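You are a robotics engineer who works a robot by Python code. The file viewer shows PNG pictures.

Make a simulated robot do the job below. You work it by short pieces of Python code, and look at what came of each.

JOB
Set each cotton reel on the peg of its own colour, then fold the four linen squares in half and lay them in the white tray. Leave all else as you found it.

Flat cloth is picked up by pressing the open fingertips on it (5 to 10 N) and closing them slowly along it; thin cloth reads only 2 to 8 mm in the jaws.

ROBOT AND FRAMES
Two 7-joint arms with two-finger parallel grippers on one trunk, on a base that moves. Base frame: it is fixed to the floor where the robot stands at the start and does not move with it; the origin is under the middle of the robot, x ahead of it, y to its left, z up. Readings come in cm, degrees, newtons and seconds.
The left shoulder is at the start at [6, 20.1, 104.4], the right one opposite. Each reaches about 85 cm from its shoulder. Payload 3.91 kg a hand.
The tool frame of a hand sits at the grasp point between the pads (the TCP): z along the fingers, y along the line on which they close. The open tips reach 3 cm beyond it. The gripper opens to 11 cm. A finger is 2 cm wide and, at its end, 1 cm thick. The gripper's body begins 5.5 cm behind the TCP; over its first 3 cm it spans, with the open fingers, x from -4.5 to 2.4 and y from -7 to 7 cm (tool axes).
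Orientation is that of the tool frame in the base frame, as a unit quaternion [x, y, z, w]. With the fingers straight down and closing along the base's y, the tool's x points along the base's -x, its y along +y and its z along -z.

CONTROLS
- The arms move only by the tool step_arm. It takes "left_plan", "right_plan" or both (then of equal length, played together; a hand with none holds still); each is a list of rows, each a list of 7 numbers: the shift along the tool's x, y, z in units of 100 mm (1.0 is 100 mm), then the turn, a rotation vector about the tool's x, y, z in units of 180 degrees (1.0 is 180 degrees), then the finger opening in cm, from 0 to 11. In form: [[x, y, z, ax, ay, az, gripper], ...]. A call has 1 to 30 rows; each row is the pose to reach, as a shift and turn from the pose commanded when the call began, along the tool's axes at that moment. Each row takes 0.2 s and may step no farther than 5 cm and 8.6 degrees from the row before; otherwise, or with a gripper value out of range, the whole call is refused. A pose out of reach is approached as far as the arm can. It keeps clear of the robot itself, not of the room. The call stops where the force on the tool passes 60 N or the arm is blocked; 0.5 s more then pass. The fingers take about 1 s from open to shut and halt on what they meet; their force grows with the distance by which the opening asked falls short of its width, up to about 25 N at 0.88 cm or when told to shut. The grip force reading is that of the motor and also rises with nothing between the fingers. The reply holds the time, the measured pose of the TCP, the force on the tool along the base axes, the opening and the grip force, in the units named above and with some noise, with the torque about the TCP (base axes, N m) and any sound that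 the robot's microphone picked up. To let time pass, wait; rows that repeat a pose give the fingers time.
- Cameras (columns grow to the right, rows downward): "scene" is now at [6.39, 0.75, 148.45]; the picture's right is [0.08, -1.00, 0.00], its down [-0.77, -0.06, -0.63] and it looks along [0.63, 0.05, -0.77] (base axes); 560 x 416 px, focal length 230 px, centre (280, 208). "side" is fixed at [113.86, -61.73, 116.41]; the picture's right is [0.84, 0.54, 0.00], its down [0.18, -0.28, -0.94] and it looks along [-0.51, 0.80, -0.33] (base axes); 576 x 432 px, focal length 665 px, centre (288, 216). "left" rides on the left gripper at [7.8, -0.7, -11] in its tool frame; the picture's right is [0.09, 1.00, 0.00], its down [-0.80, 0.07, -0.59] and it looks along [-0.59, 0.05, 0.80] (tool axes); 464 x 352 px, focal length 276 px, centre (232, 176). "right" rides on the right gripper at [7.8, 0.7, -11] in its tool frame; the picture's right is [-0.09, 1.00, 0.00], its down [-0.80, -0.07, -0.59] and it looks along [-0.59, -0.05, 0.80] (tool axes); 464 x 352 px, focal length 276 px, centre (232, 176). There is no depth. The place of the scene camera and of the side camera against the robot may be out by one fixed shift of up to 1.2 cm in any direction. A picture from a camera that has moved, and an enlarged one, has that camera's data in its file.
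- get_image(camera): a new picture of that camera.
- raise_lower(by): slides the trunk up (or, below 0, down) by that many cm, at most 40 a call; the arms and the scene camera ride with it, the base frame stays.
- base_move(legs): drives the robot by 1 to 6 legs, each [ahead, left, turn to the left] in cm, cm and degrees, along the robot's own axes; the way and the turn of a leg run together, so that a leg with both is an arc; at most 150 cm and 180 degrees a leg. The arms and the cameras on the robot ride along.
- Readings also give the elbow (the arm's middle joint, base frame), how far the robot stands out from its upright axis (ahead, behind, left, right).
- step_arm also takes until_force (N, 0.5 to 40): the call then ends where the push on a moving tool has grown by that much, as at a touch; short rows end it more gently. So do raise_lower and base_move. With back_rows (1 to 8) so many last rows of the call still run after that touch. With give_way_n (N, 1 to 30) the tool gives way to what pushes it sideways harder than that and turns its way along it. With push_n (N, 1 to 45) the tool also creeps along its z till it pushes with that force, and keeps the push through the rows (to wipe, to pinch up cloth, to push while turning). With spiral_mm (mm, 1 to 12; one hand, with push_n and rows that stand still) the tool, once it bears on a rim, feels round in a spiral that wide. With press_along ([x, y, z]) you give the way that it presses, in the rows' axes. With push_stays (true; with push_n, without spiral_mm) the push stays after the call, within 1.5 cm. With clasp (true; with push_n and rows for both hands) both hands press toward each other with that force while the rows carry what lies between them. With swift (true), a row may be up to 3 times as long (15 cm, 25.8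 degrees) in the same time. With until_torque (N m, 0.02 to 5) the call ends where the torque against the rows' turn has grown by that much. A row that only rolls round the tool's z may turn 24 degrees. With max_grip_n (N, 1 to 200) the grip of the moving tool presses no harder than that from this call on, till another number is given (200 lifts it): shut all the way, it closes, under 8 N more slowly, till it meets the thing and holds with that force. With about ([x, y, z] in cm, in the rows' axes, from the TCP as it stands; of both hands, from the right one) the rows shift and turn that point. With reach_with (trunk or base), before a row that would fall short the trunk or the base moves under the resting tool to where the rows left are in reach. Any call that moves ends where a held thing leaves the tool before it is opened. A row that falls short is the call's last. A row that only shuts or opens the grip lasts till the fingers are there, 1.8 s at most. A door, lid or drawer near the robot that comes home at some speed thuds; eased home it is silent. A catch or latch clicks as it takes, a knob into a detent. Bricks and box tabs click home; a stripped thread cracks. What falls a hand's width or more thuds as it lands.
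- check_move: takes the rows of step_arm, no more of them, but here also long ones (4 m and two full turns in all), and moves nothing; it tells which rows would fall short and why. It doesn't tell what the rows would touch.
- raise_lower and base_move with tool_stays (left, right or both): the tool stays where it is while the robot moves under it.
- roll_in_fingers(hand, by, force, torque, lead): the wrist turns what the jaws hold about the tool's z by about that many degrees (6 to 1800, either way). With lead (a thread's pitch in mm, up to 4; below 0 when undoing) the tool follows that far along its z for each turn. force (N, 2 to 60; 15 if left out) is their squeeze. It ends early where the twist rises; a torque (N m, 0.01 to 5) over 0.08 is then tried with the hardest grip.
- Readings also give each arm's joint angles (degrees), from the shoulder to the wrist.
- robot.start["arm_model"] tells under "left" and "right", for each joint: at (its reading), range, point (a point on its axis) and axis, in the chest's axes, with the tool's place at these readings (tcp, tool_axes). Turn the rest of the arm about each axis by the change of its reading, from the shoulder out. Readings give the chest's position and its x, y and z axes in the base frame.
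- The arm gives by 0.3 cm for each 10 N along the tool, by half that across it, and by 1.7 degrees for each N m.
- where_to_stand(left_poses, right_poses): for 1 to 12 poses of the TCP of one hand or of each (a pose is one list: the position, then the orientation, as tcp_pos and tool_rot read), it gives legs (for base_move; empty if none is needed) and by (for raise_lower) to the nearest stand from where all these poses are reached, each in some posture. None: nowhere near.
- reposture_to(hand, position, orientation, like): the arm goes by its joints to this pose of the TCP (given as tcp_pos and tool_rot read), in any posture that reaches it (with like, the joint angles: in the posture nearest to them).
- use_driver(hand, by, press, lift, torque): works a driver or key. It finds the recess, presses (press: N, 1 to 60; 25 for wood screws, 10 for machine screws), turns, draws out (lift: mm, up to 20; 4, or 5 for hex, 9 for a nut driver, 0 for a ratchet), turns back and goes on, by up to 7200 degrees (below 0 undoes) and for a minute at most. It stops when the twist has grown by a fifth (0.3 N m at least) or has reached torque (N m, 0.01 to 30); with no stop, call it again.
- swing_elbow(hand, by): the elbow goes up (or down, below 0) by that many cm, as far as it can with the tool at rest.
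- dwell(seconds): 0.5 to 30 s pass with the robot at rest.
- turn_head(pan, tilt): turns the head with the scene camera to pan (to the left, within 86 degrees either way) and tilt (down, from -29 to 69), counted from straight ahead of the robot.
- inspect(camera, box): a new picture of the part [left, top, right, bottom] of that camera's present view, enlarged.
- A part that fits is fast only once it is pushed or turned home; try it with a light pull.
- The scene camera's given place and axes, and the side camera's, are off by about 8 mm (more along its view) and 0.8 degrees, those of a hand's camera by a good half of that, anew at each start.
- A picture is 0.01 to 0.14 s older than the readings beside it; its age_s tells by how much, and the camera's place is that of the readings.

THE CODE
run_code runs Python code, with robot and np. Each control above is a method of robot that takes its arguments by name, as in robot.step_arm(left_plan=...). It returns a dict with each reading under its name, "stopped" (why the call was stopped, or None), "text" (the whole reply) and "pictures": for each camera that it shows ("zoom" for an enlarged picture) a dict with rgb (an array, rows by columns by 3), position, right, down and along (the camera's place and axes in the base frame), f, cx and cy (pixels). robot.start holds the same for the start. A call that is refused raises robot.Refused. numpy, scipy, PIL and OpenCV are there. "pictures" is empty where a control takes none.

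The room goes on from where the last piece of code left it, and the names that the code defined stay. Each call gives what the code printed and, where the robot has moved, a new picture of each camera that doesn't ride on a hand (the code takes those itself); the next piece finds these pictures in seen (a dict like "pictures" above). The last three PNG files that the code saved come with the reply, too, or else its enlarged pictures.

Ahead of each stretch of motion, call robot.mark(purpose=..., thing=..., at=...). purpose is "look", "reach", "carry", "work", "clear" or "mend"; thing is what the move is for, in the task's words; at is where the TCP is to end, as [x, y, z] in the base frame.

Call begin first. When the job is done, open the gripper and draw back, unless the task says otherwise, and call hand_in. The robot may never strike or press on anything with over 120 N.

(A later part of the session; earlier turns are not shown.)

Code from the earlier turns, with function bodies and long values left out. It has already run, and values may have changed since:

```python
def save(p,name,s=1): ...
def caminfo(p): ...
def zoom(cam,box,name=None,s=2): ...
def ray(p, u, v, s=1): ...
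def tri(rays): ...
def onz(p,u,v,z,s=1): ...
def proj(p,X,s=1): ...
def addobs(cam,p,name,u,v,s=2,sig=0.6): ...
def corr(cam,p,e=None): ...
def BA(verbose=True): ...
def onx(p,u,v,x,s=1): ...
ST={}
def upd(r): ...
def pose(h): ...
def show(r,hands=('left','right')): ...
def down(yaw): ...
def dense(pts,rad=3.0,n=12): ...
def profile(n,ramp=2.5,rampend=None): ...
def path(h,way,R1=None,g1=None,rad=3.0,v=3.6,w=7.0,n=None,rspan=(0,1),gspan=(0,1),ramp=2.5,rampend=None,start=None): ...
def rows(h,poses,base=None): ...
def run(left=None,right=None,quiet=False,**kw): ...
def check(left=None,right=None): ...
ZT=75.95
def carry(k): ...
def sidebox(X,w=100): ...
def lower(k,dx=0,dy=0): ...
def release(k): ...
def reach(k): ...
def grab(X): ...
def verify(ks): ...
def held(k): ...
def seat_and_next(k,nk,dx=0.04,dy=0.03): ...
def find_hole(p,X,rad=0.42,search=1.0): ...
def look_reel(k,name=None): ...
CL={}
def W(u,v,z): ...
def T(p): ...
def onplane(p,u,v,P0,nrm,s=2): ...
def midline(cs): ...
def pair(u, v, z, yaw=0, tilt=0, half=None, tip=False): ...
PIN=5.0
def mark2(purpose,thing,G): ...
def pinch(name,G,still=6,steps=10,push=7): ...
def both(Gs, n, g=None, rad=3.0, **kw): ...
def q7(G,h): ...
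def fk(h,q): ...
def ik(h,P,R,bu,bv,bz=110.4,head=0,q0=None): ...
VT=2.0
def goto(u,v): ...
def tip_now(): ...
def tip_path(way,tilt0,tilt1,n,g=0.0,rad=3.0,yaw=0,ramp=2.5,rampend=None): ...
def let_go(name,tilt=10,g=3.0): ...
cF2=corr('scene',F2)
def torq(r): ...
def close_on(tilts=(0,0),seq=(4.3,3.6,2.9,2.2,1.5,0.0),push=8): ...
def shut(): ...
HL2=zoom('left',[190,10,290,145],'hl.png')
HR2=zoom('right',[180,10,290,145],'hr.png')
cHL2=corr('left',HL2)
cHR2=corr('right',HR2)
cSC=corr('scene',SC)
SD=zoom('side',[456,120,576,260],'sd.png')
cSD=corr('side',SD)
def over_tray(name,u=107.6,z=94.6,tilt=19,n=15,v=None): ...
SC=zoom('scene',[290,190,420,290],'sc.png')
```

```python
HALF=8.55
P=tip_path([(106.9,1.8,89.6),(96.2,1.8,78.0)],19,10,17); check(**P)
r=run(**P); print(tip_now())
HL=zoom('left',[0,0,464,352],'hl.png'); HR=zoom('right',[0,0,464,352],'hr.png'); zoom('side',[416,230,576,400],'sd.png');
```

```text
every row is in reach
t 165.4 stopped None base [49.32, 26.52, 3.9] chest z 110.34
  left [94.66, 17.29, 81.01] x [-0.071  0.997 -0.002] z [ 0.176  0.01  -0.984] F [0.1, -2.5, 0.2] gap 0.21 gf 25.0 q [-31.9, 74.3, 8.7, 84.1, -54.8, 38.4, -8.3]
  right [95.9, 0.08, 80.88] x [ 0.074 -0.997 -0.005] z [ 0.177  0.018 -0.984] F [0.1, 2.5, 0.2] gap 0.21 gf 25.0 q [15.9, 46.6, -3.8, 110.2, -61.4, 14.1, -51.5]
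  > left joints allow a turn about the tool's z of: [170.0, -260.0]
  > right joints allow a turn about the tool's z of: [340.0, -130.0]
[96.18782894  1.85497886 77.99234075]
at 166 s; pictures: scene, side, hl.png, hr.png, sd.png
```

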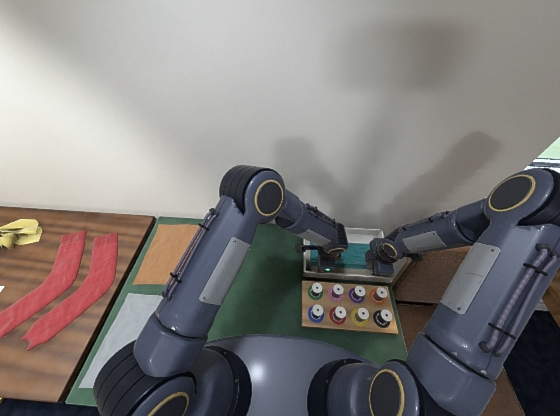

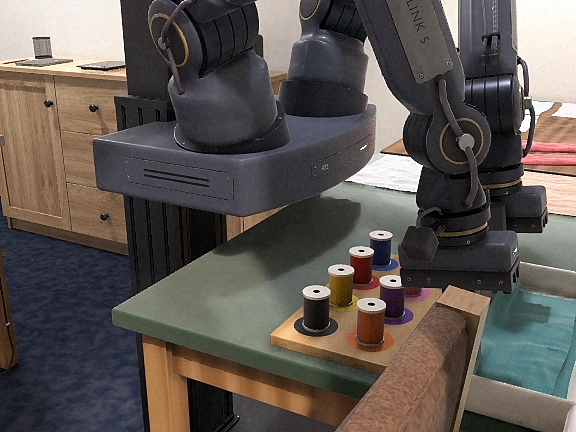

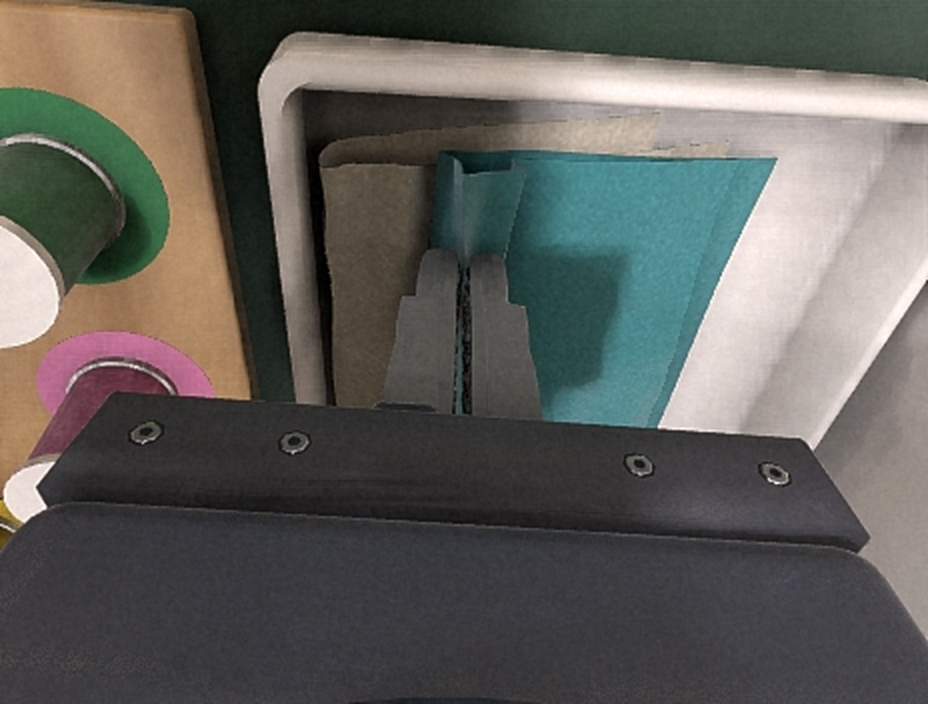

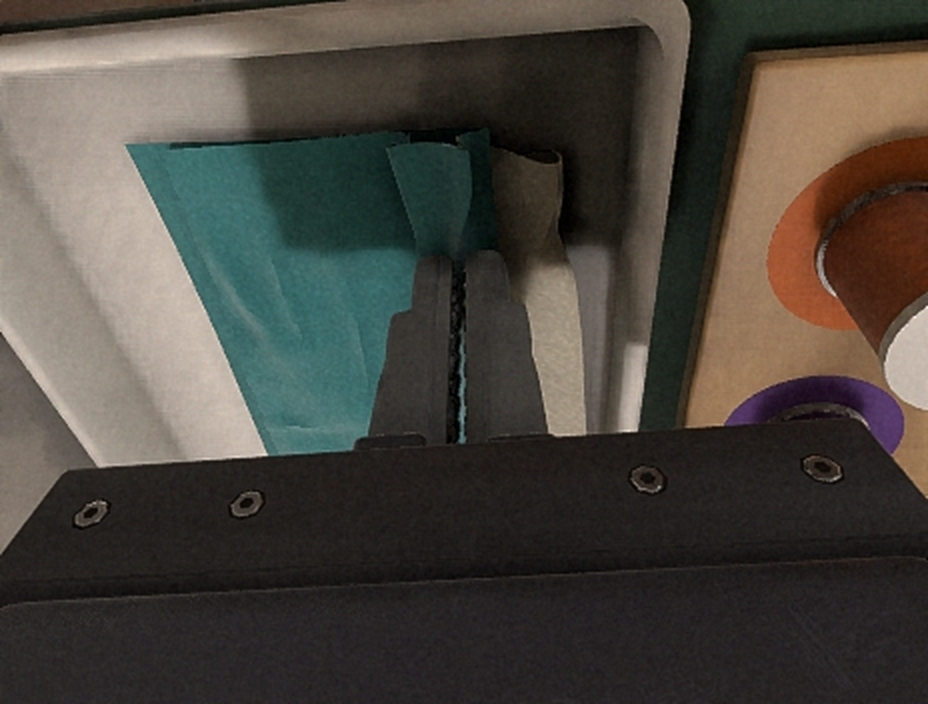

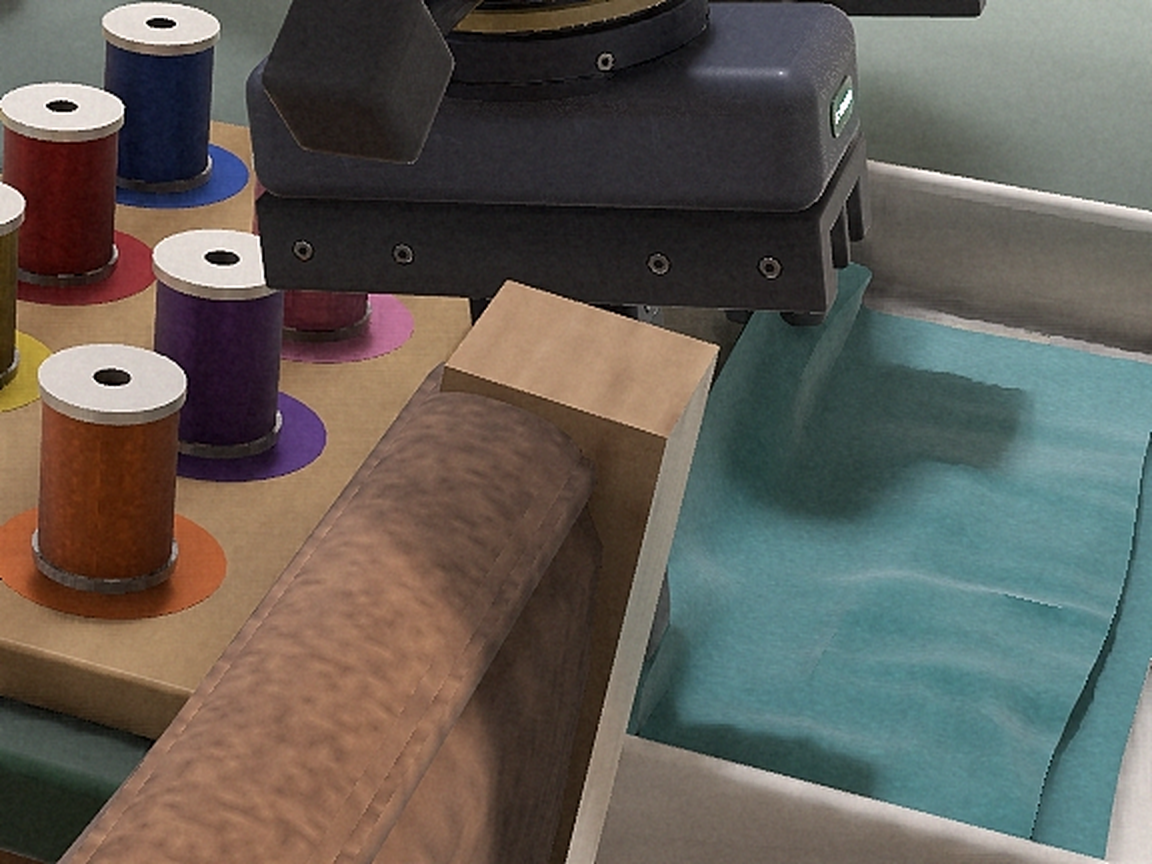

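```python
r=run(**tip_path([(95.0,1.8,78.0)],10,10,3,ramp=1.2))
def let_go(name,tilt=10,g=2.2,z=86):
    t=tip_now(); mark2('clear',name+' linen square',pair(t[0]-.5,t[1],z,0,tilt,tip=True))
    P=tip_path([(t[0]-0.1,t[1],t[2]+2.5),(t[0]-0.5,t[1],z)],tilt,tilt-4,6,g=g,ramp=2,rampend=1.5)
    for h in P: P[h]=[(*pose(h),g)]+P[h]
    return run(**P)
r=let_go('teal')
HL=zoom('left',[120,0,420,227],'hl.png'); HR=zoom('right',[50,0,350,227],'hr.png'); zoom('side',[416,230,576,400],'sd.png');
```

```text
t 167.2 stopped None base [49.32, 26.52, 3.9] chest z 110.41
  left [93.53, 17.13, 80.94] x [-0.072  0.997  0.008] z [ 0.174  0.02  -0.985] F [0.3, -0.5, -0.2] gap 0.21 gf 25.3 q [-33.3, 74.2, 8.1, 85.6, -55.1, 37.9, -6.4]
  right [94.68, 0.09, 81.01] x [ 0.075 -0.997  0.004] z [ 0.169  0.009 -0.986] F [0.0, 0.5, 0.3] gap 0.21 gf 24.9 q [14.8, 45.9, -5.3, 112.5, -64.8, 13.3, -47.7]
  > left joints allow a turn about the tool's z of: [170.0, -260.0]
  > right joints allow a turn about the tool's z of: [340.0, -130.0]
t 169.5 stopped None base [49.32, 26.52, 3.9] chest z 110.4
  left [93.23, 17.15, 89.0] x [-0.069  0.998 -0.003] z [ 0.099  0.003 -0.995] F [-0.1, 0.2, -0.1] gap 2.21 gf 0.0 q [-30.2, 64.9, 15.7, 86.1, -46.8, 49.0, -15.5]
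  right [94.43, 0.15, 88.91] x [ 0.069 -0.998 -0.002] z [ 0.101  0.009 -0.995] F [0.5, 0.0, 0.2] gap 2.21 gf 0.1 q [22.6, 34.0, 10.4, 112.7, -48.9, 31.8, -63.9]
  > left joints allow a turn about the tool's z of: [170.0, -260.0]
  > right joints allow a turn about the tool's z of: [330.0, -120.0]
at 169 s; pictures: scene, side, hl.png, hr.png, sd.png
```

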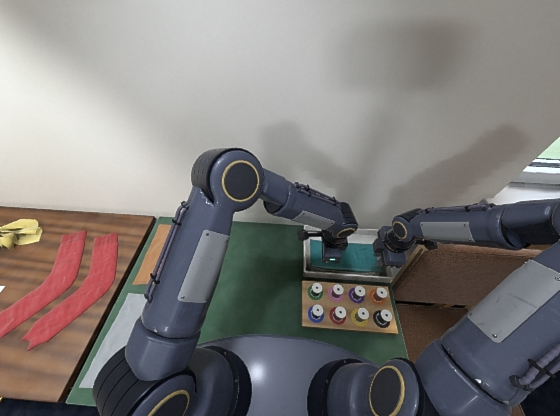

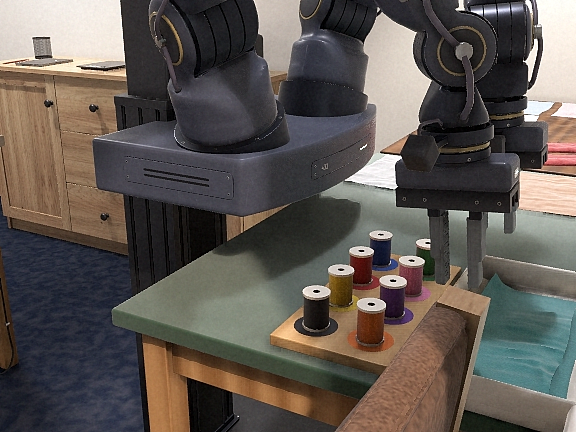

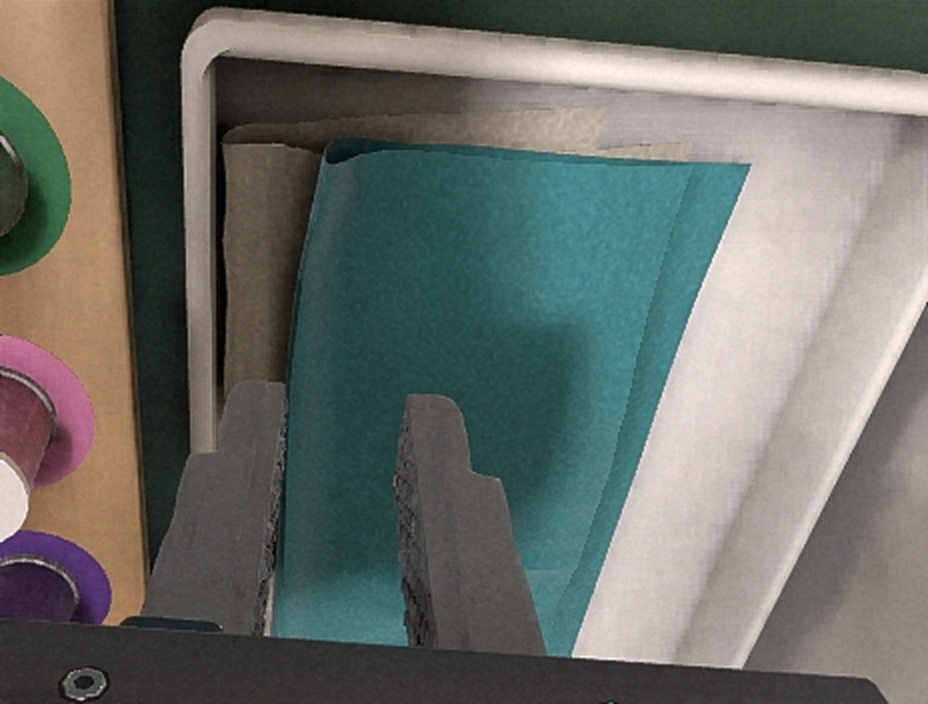

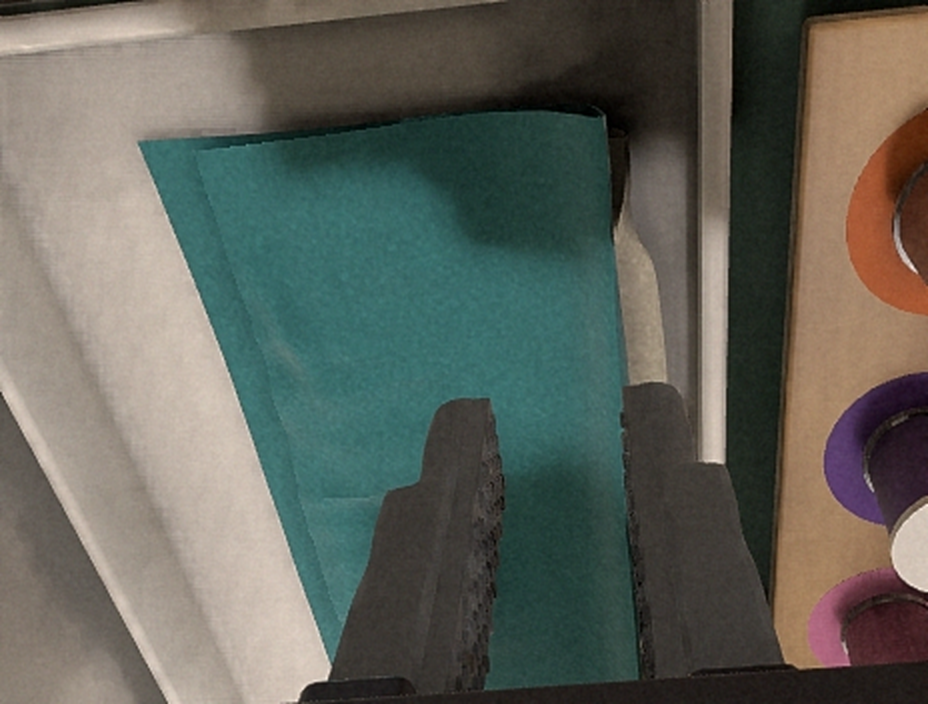

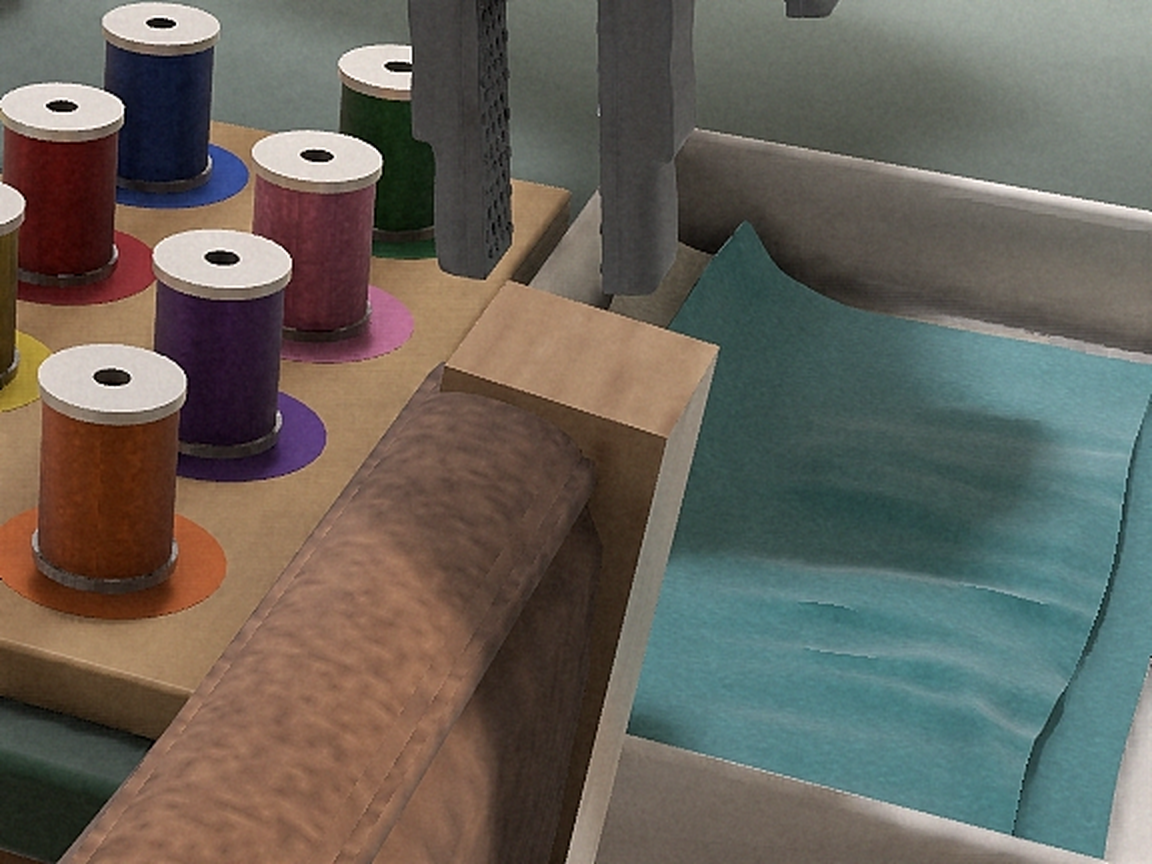

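```python
cHL=corr('left',HL); cHR=corr('right',HR); cSD=corr('side',zoom('side',[416,230,576,400]))
for nm,a,b in [('teal loop',(746,222),(327,158)),('teal top corner',(1150,395),(693,167))]:
    X,e=tri([ray(cSD,*a,2),ray(cHL,*b,2)]); print(nm,T(X).round(1),e)
print('bottom left',T(onz(cHL,751,164,76.6,2)).round(1),'top left',T(onz(cHL,693,167,76.9,2)).round(1),'bottom right',T(onz(cHR,138,141,76.6,2)).round(1),'top right',T(onz(cHR,195,152,76.9,2)).round(1),'fold right',T(onz(cHR,605,118,78.5,2)).round(1))
SC=zoom('scene',[110,205,310,350],'sc.png'); cSC=corr('scene',SC)
for G in [pair(94.5,1.8,90,0,0,tip=True),pair(100,1.8,84,0,0,tip=True),pair(106,1.8,77.8,0,4,tip=True)]: print([ik(h,*G[h],51,23) for h in('left','right')])
for st in [(51,40),(51,44)]:
    for G in [pair(97,63,79.2,2),pair(97,63,97,2)]: print(st,[ik(h,*G[h],*st,q0=q) for h,q in(('left',[9,56,5,100,-53,31,-49]),('right',[-16,72,11,87,-49,41,-25]))])
for st in [(30,40),(33,40),(33,36)]:
    for G in [pair(68,63,79.2,-2),pair(68,63,97,-2)]: print(st,[ik(h,*G[h],*st,q0=q) for h,q in(('left',[9,56,5,100,-53,31,-49]),('right',[-16,72,11,87,-49,41,-25]))])
```

```text
teal loop [94.5 14.1 78.6] [0.09, 0.09]
teal top corner [104.8  14.   76.3] [0.26, 0.26]
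bottom left [106.6  14.3  76.6] top left [104.8  14.1  76.9] bottom right [106.3 -10.6  76.6] top right [104.7 -10.3  76.9] fold right [ 93.9 -10.6  78.5]
[(array([-27.,  64.,  21.,  79., -40.,  60., -24.]), 0.0), (array([ 24.,  32.,  15., 106., -40.,  46., -72.]), 0.0)]
[(array([-24.,  75.,  19.,  67., -42.,  59., -30.]), 0.0), (array([ 22.,  46.,  13.,  94., -43.,  45., -71.]), 0.0)]
[(array([-23.,  86.,  17.,  52., -45.,  57., -36.]), 0.0), (array([ 22.,  58.,  12.,  81., -46.,  41., -71.]), 0.0)]
(51, 40) [(array([ 26.,  53.,   8.,  97., -50.,  33., -66.]), 0.0), (array([-26.,  84.,  16.,  67., -45.,  51., -27.]), 0.0)]
(51, 40) [(array([ 23.,  29.,  15.,  99., -34.,  54., -77.]), 0.0), (array([-29.,  65.,  22.,  68., -38.,  69., -30.]), 0.0)]
(51, 44) [(array([ 20.,  54.,   6., 100., -51.,  32., -59.]), 0.0), (array([-22.,  79.,  15.,  74., -47.,  48., -27.]), 0.0)]
(51, 44) [(array([ 18.,  30.,  15., 101., -35.,  53., -71.]), 0.0), (array([-25.,  60.,  22.,  76., -38.,  66., -31.]), 0.0)]
(30, 40) [(array([ 25.,  47.,   1., 113., -59.,  22., -61.]), 0.0), (array([-33.,  78.,  13.,  84., -46.,  41., -10.]), 0.0)]
(30, 40) [(array([ 24.,  19.,  12., 115., -33.,  47., -82.]), 0.0), (array([-33.,  58.,  22.,  86., -37.,  61., -15.]), 0.0)]
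(33, 40) [(array([ 22.,  46.,  -5., 118., -63.,  17., -56.]), 0.0), (array([-36.,  77.,  12.,  89., -47.,  38.,  -5.]), 0.0)]
(33, 40) [(array([ 24.,  15.,   9., 120., -32.,  44., -84.]), 0.0), (array([-35.,  56.,  23.,  91., -37.,  59., -11.]), 0.0)]
(33, 36) [(array([ 32.,  44.,   0., 115., -60.,  20., -67.]), 0.0), (array([-38.,  81.,  14.,  81., -45.,  43.,  -6.]), 0.0)]
(33, 36) [(array([ 29.,  15.,   8., 117., -30.,  45., -93.]), 0.0), (array([-39.,  61.,  23.,  83., -36.,  62., -10.]), 0.0)]
at 169 s; pictures: sc.png
```

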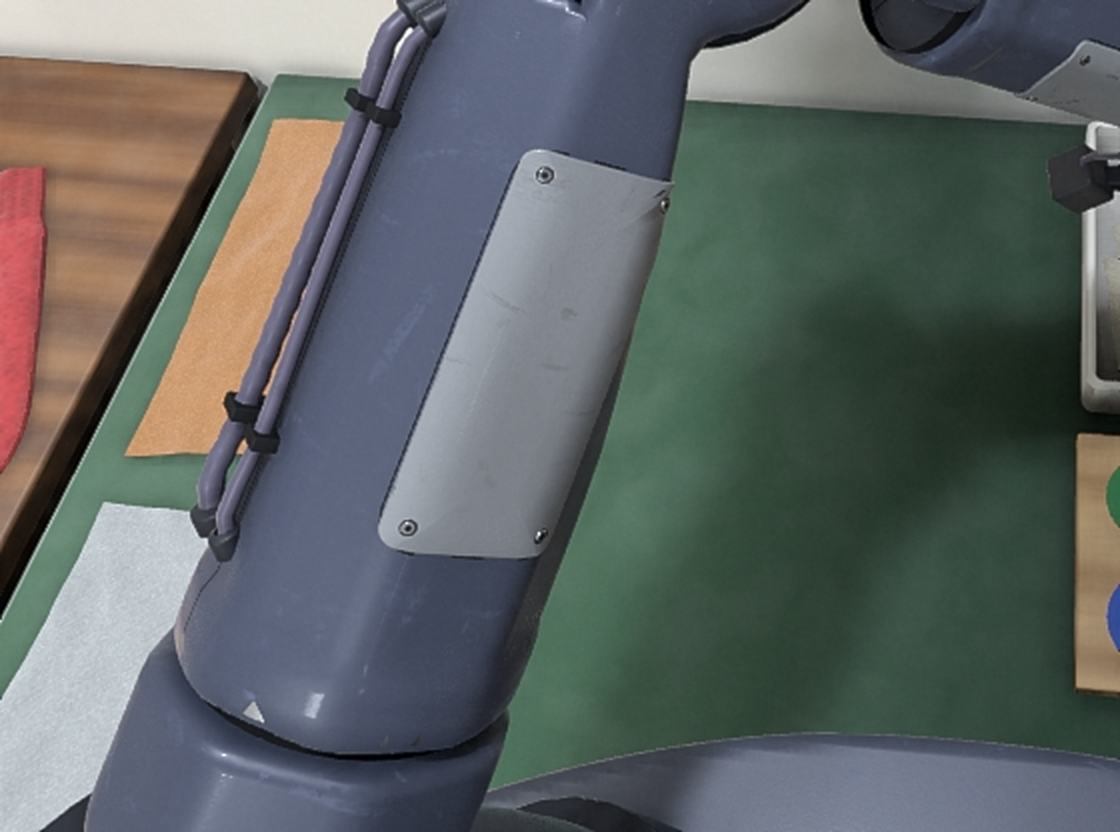

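```python
org=[T(onz(cF2,127,455,ZT+.25,2))[:2],T(onz(cF2,536,468,ZT+.25,2))[:2],T(CL['orange'][2])[:2],T(onz(cF2,274,119,ZT+.25,2))[:2]]; print(np.round(org,1))
cc,yaw=midline(org); cc=cc+[0.3,0]; print(cc,yaw)
HALF=8.6
mark2('reach','orange linen square',pair(*cc,79.2,yaw))
r=goto(51,41)
SC=zoom('scene',[150,200,320,327],'sc.png'); cSC=corr('scene',SC)
print([proj(cSC,W(*c,ZT+.25),2).round(0).tolist() for c in org])
```

```text
[[ 83.7  75.1]
 [ 84.9  50.1]
 [109.9  51.3]
 [108.8  76.3]]
[97.12850191 63.20861248] 2.637710279935806
t 171.1 stopped None base [47.99, 45.0, 3.7] chest z 110.4
  left [91.94, 34.83, 88.95] x [-0.068  0.998 -0.002] z [ 0.1    0.005 -0.995] F [0.0, -0.1, 0.1] gap 2.21 gf 0.0 q [-30.2, 65.0, 15.7, 86.0, -46.8, 48.9, -15.5]
  right [93.17, 17.78, 88.9] x [ 0.068 -0.998 -0.004] z [ 0.103  0.011 -0.995] F [0.4, -0.4, 0.0] gap 2.21 gf 0.0 q [22.7, 34.0, 10.4, 112.5, -48.8, 31.9, -64.1]
[[221.0, 582.0], [704.0, 596.0], [739.0, 192.0], [338.0, 181.0]]
at 171 s; pictures: scene, side, sc.png
```

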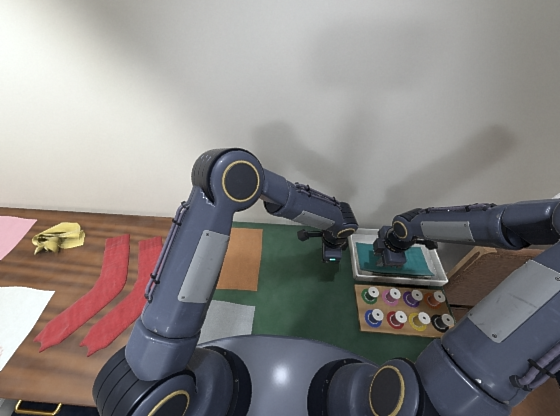

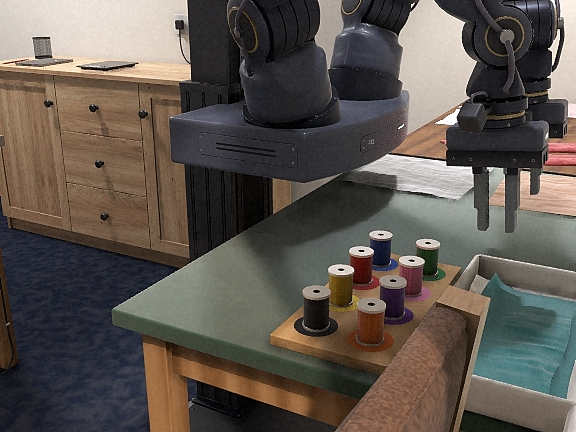

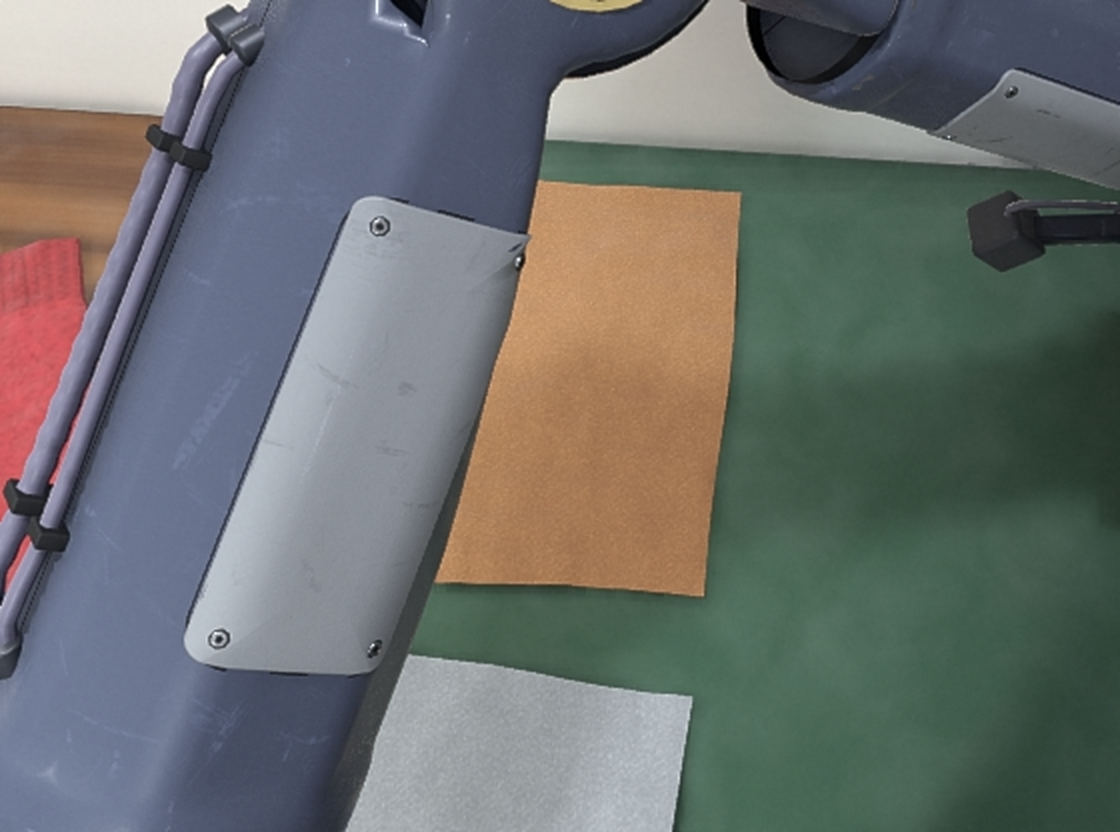

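```python
def to_cloth(cc,yaw,n=16):
    G=pair(*cc,80.0,yaw); P={}
    for h in('left','right'): P[h]=path(h,[G[h][0]+[0,0,6.0],G[h][0]],G[h][1],PIN,n=n,rad=5,gspan=(0.05,0.6),rspan=(0,0.9))
    check(**P); r=run(**P); torq(r); return r
r=to_cloth(cc,yaw)
HL=zoom('left',[0,0,464,352],'hl.png'); HR=zoom('right',[0,0,464,352],'hr.png')
```

```text
every row is in reach
t 175.3 stopped None base [47.98, 45.04, 3.8] chest z 110.4
  left [91.36, 78.61, 79.9] x [-0.12   0.993 -0.007] z [ 0.002 -0.007 -1.   ] F [0.0, 0.1, 0.1] gap 5.11 gf 0.0 q [25.9, 50.7, 8.7, 99.8, -51.1, 33.0, -63.2]
  right [93.42, 61.52, 79.92] x [ 0.11  -0.994  0.007] z [ 0.002 -0.007 -1.   ] F [0.2, 0.3, 0.0] gap 4.91 gf 0.0 q [-26.8, 81.3, 15.0, 68.9, -43.9, 50.7, -27.6]
  > left joints allow a turn about the tool's z of: [120.0, -320.0]
  > right joints allow a turn about the tool's z of: [250.0, -150.0]
left torque [-0.02  0.01  0.  ] F [0.  0.1 0.1] tcp [96.75 71.88 79.9 ] z [ 0.0013 -0.0071 -1.    ]
right torque [-0.06  0.03 -0.01] F [0.2 0.3 0. ] tcp [97.58 54.68 79.92] z [ 0.0013 -0.0071 -1.    ]
at 175 s; pictures: scene, side, hl.png, hr.png
```

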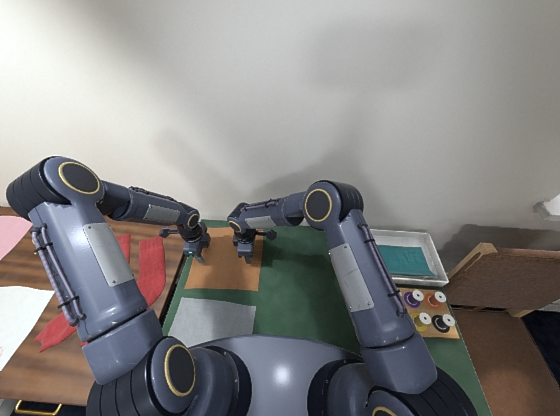

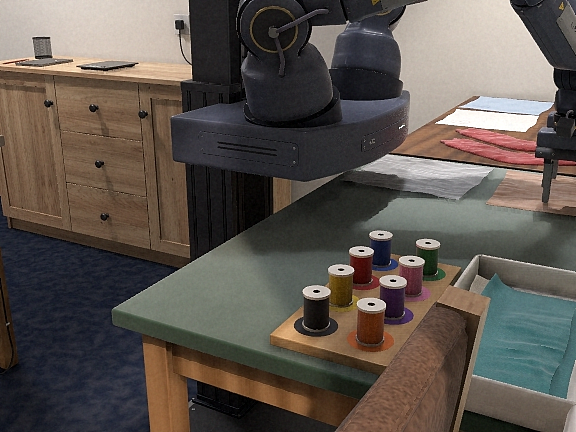

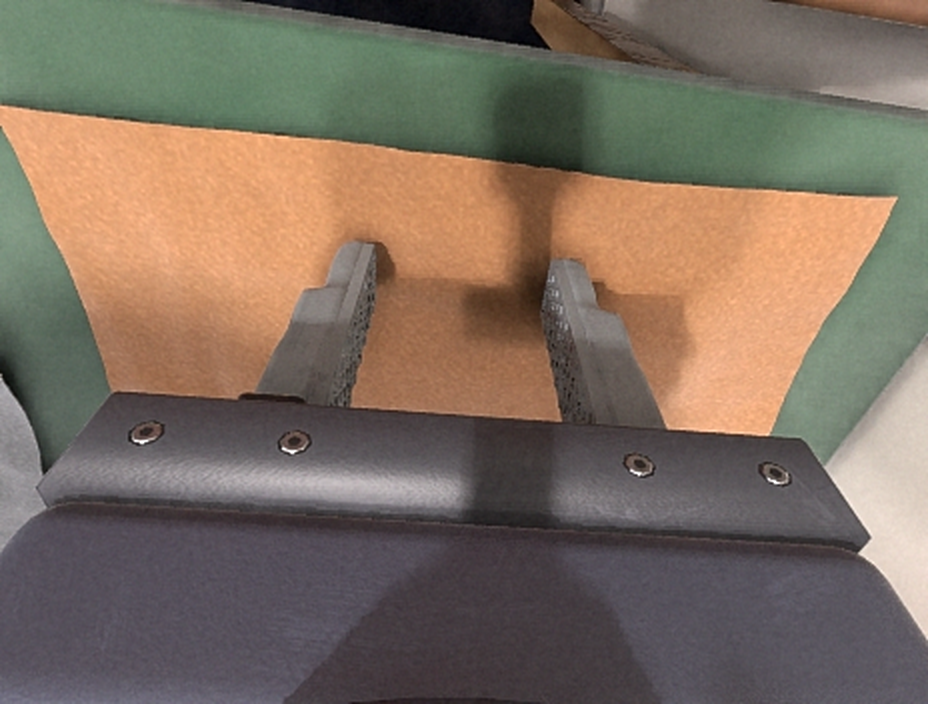

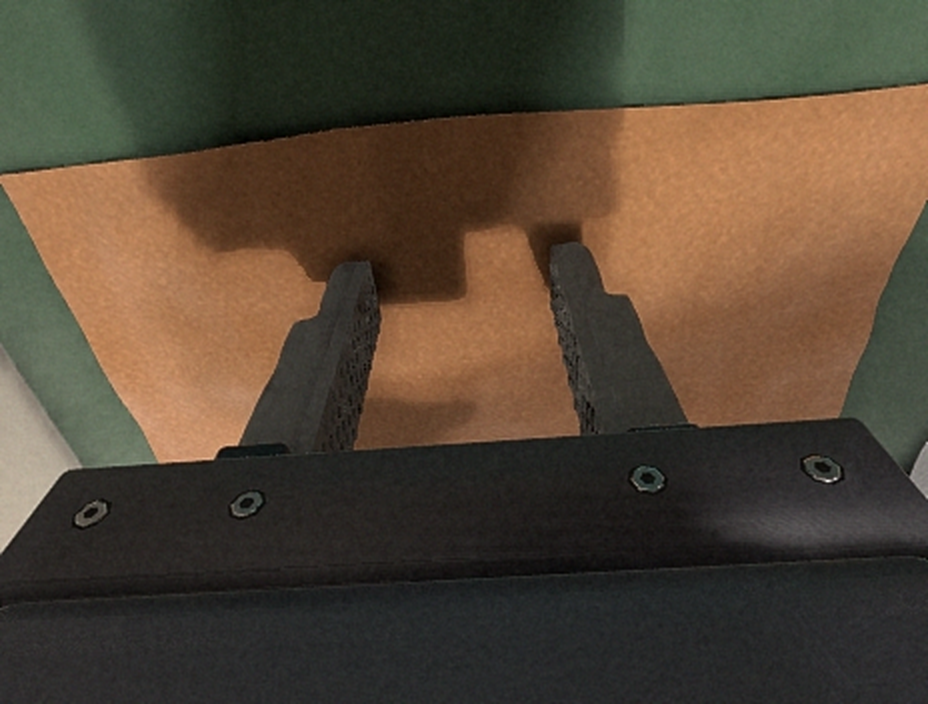

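```python
def press_and_pinch(cc,yaw):
    z0={h:(T(np.array(ST[h+'_ft_torque'])),T(np.array(ST[h+'_ft_force']))) for h in('left','right')}
    G=pair(*cc,79.35,yaw)
    r=run(**{h:[(*G[h],PIN)]*5 for h in G},push_n=7,quiet=True); torq(r)
    tl=[]
    for h in('left','right'):
        dt=T(np.array(r[h+'_ft_torque']))-z0[h][0]; dF=T(np.array(r[h+'_ft_force']))-z0[h][1]
        m=-(dt[1]+0.03*dF[0]); tl.append(float(np.clip(m*1.7,-.35,.35)) if abs(m)>0.06 else 0)
        if dF[2]<3: print('NO TOUCH',h); return None
    print('tilts',tl)
    r=close_on(tl,seq=(4.3,3.6,2.9,2.2,1.4))
    r=run(**{h:[(*pose(h),0.0)] for h in('left','right')}); return r
r=press_and_pinch(cc,yaw)
HL=zoom('left',[0,0,464,352],'hl.png'); HR=zoom('right',[0,0,464,352],'hr.png')
```

```text
left torque [-0.03  0.02 -0.02] F [-0.6  1.2  8.5] tcp [96.79 71.8  79.14] z [ 0.0044  0.007  -1.    ]
right torque [-0.1   0.1   0.02] F [-0.8 -2.7  8.2] tcp [97.48 54.63 79.11] z [ 0.  0. -1.]
tilts [0, 0]
t 179.5 stopped None base [47.99, 45.04, 3.8] chest z 110.41
  left [91.34, 78.54, 79.14] x [-0.116  0.993  0.003] z [ 0.003  0.003 -1.   ] F [-1.3, 0.6, 8.1] gap 1.27 gf 1.7 q [25.0, 51.9, 7.5, 99.4, -52.2, 32.0, -62.1]
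  right [93.41, 61.57, 79.11] x [ 0.121 -0.993 -0.001] z [ 0.001  0.001 -1.   ] F [1.2, -1.0, 8.7] gap 1.34 gf 3.7 q [-26.4, 82.4, 15.0, 68.3, -44.1, 49.8, -28.4]
  > left joints allow a turn about the tool's z of: [120.0, -320.0]
  > right joints allow a turn about the tool's z of: [250.0, -150.0]
left torque [ 0.    0.05 -0.01] F [-1.3  0.7  8.1] tcp [96.72 71.81 79.14] z [ 0.0029  0.0028 -1.    ]
right torque [-0.01  0.04 -0.01] F [ 1.1 -1.1  8.7] tcp [97.57 54.73 79.11] z [ 0.0014  0.0014 -1.    ]
t 184.7 stopped None base [47.99, 45.04, 3.7] chest z 110.41
  left [91.36, 78.51, 79.14] x [-0.113  0.994  0.004] z [ 0.004  0.004 -1.   ] F [0.0, -0.8, 7.8] gap 0.29 gf 24.5 q [25.0, 51.9, 7.5, 99.5, -52.2, 31.9, -62.2]
  right [93.37, 61.57, 79.11] x [ 0.12  -0.993 -0.003] z [ 0.003  0.003 -1.   ] F [0.2, -0.6, 9.0] gap 0.42 gf 3.3 q [-26.5, 82.3, 14.9, 68.5, -44.1, 49.6, -28.2]
  > left joints allow a turn about the tool's z of: [120.0, -320.0]
  > right joints allow a turn about the tool's z of: [250.0, -150.0]
at 185 s; pictures: scene, side, hl.png, hr.png
```

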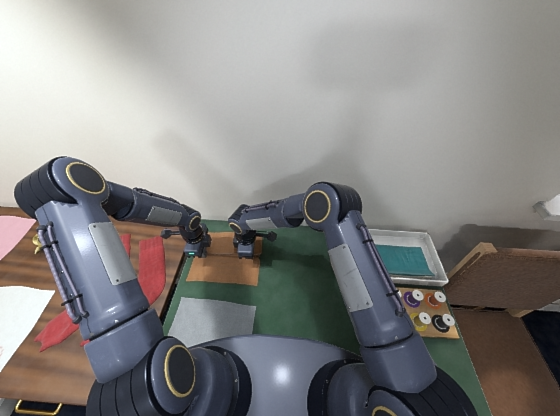

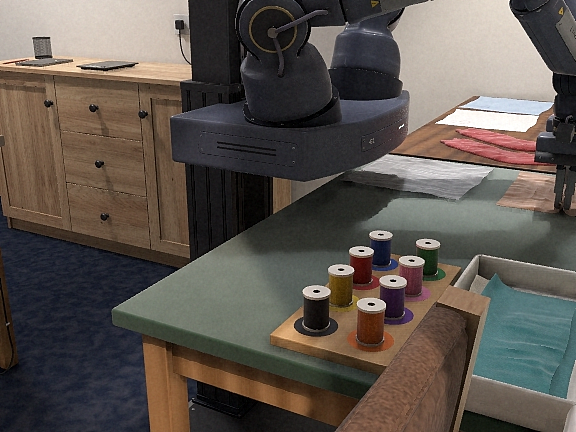

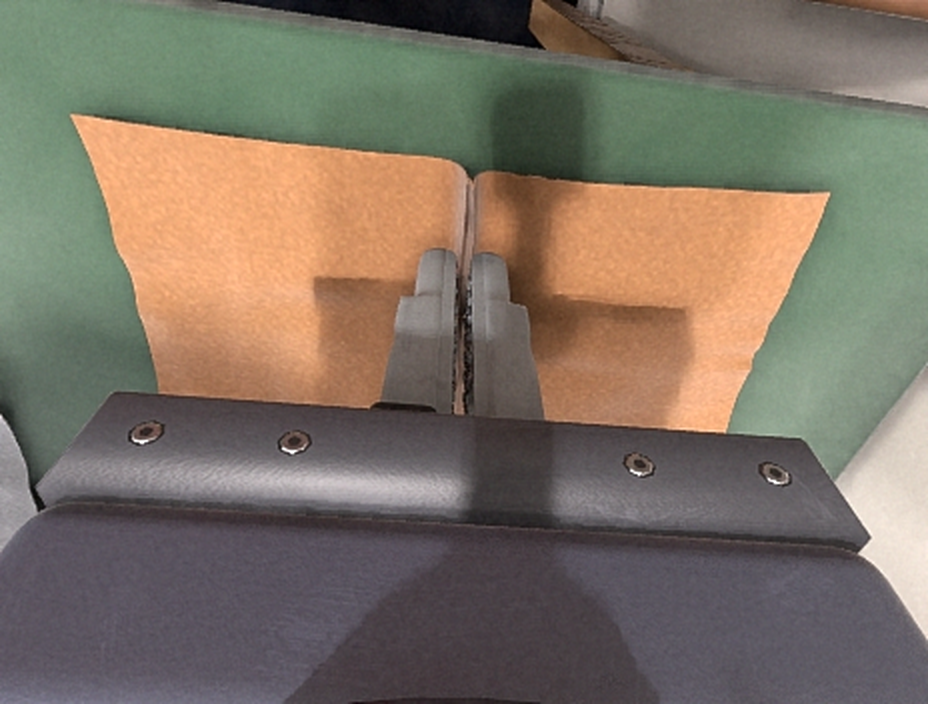

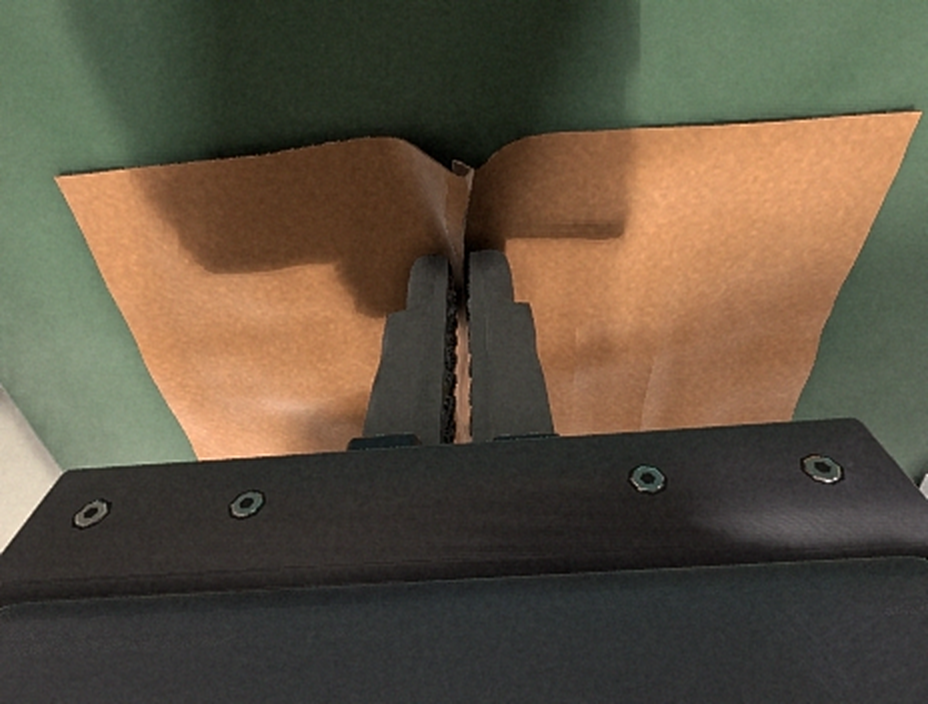

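```python
mark2('work','orange linen square',pair(*cc,97,yaw))
r=run(**{h:[(pose(h)[0]+[0,0,0.25],pose(h)[1],0.0)]*2 for h in('left','right')})
zoom('right',[160,55,310,215],'hr.png');
```

```text
t 185.5 stopped None base [47.99, 45.04, 3.8] chest z 110.39
  left [91.34, 78.58, 79.18] x [-0.116  0.993  0.001] z [ 0.004  0.002 -1.   ] F [0.0, -0.9, 0.3] gap 0.29 gf 25.9 q [25.2, 51.7, 7.7, 99.6, -52.1, 32.0, -62.4]
  right [93.4, 61.55, 79.13] x [ 0.12  -0.993 -0.003] z [-0.     0.003 -1.   ] F [0.1, 0.7, 2.1] gap 0.22 gf 24.9 q [-26.4, 82.2, 15.0, 68.7, -44.0, 49.7, -28.3]
  > left joints allow a turn about the tool's z of: [120.0, -320.0]
  > right joints allow a turn about the tool's z of: [250.0, -150.0]
at 186 s; pictures: scene, side, hr.png
```

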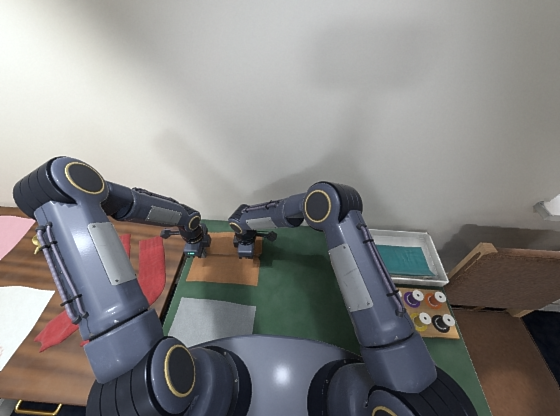

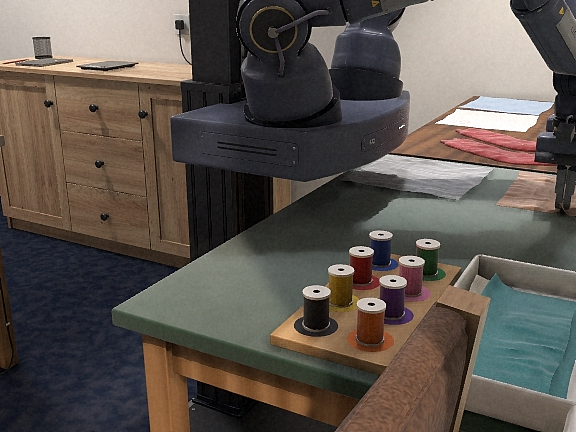

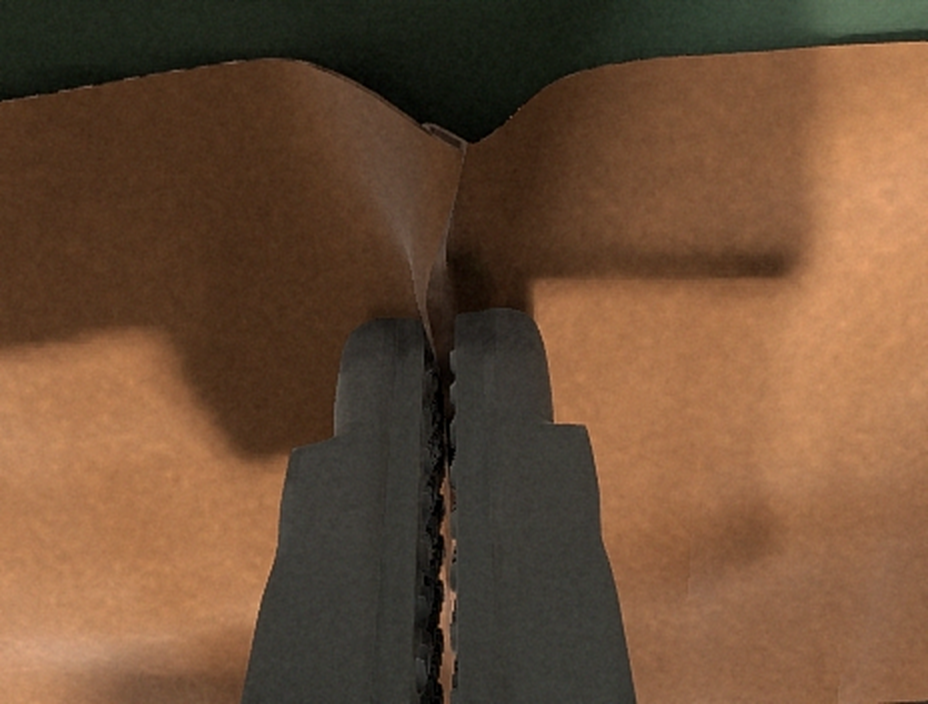

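```python
G=pair(*cc,97.5,yaw); r=run(**both([G],11,g=0.0))
HL2=zoom('left',[190,10,290,145],'hl.png'); HR2=zoom('right',[180,10,290,145],'hr.png'); SC=zoom('scene',[160,195,280,285],'sc.png')
```

```text
t 188.7 stopped None base [47.98, 45.04, 3.8] chest z 110.4
  left [91.44, 78.45, 97.47] x [-0.113  0.994  0.   ] z [-0.006 -0.    -1.   ] F [0.2, -1.3, -0.1] gap 0.29 gf 25.2 q [25.3, 28.3, 19.2, 100.6, -36.0, 55.2, -74.0]
  right [93.32, 61.35, 97.28] x [ 0.12  -0.993 -0.003] z [-0.     0.003 -1.   ] F [0.3, 1.6, 0.3] gap 0.22 gf 25.3 q [-29.2, 62.9, 20.6, 71.0, -36.4, 67.1, -31.8]
  > left joints allow a turn about the tool's z of: [110.0, -310.0]
  > right joints allow a turn about the tool's z of: [250.0, -150.0]
at 189 s; pictures: scene, side, hl.png, hr.png, sc.png
```

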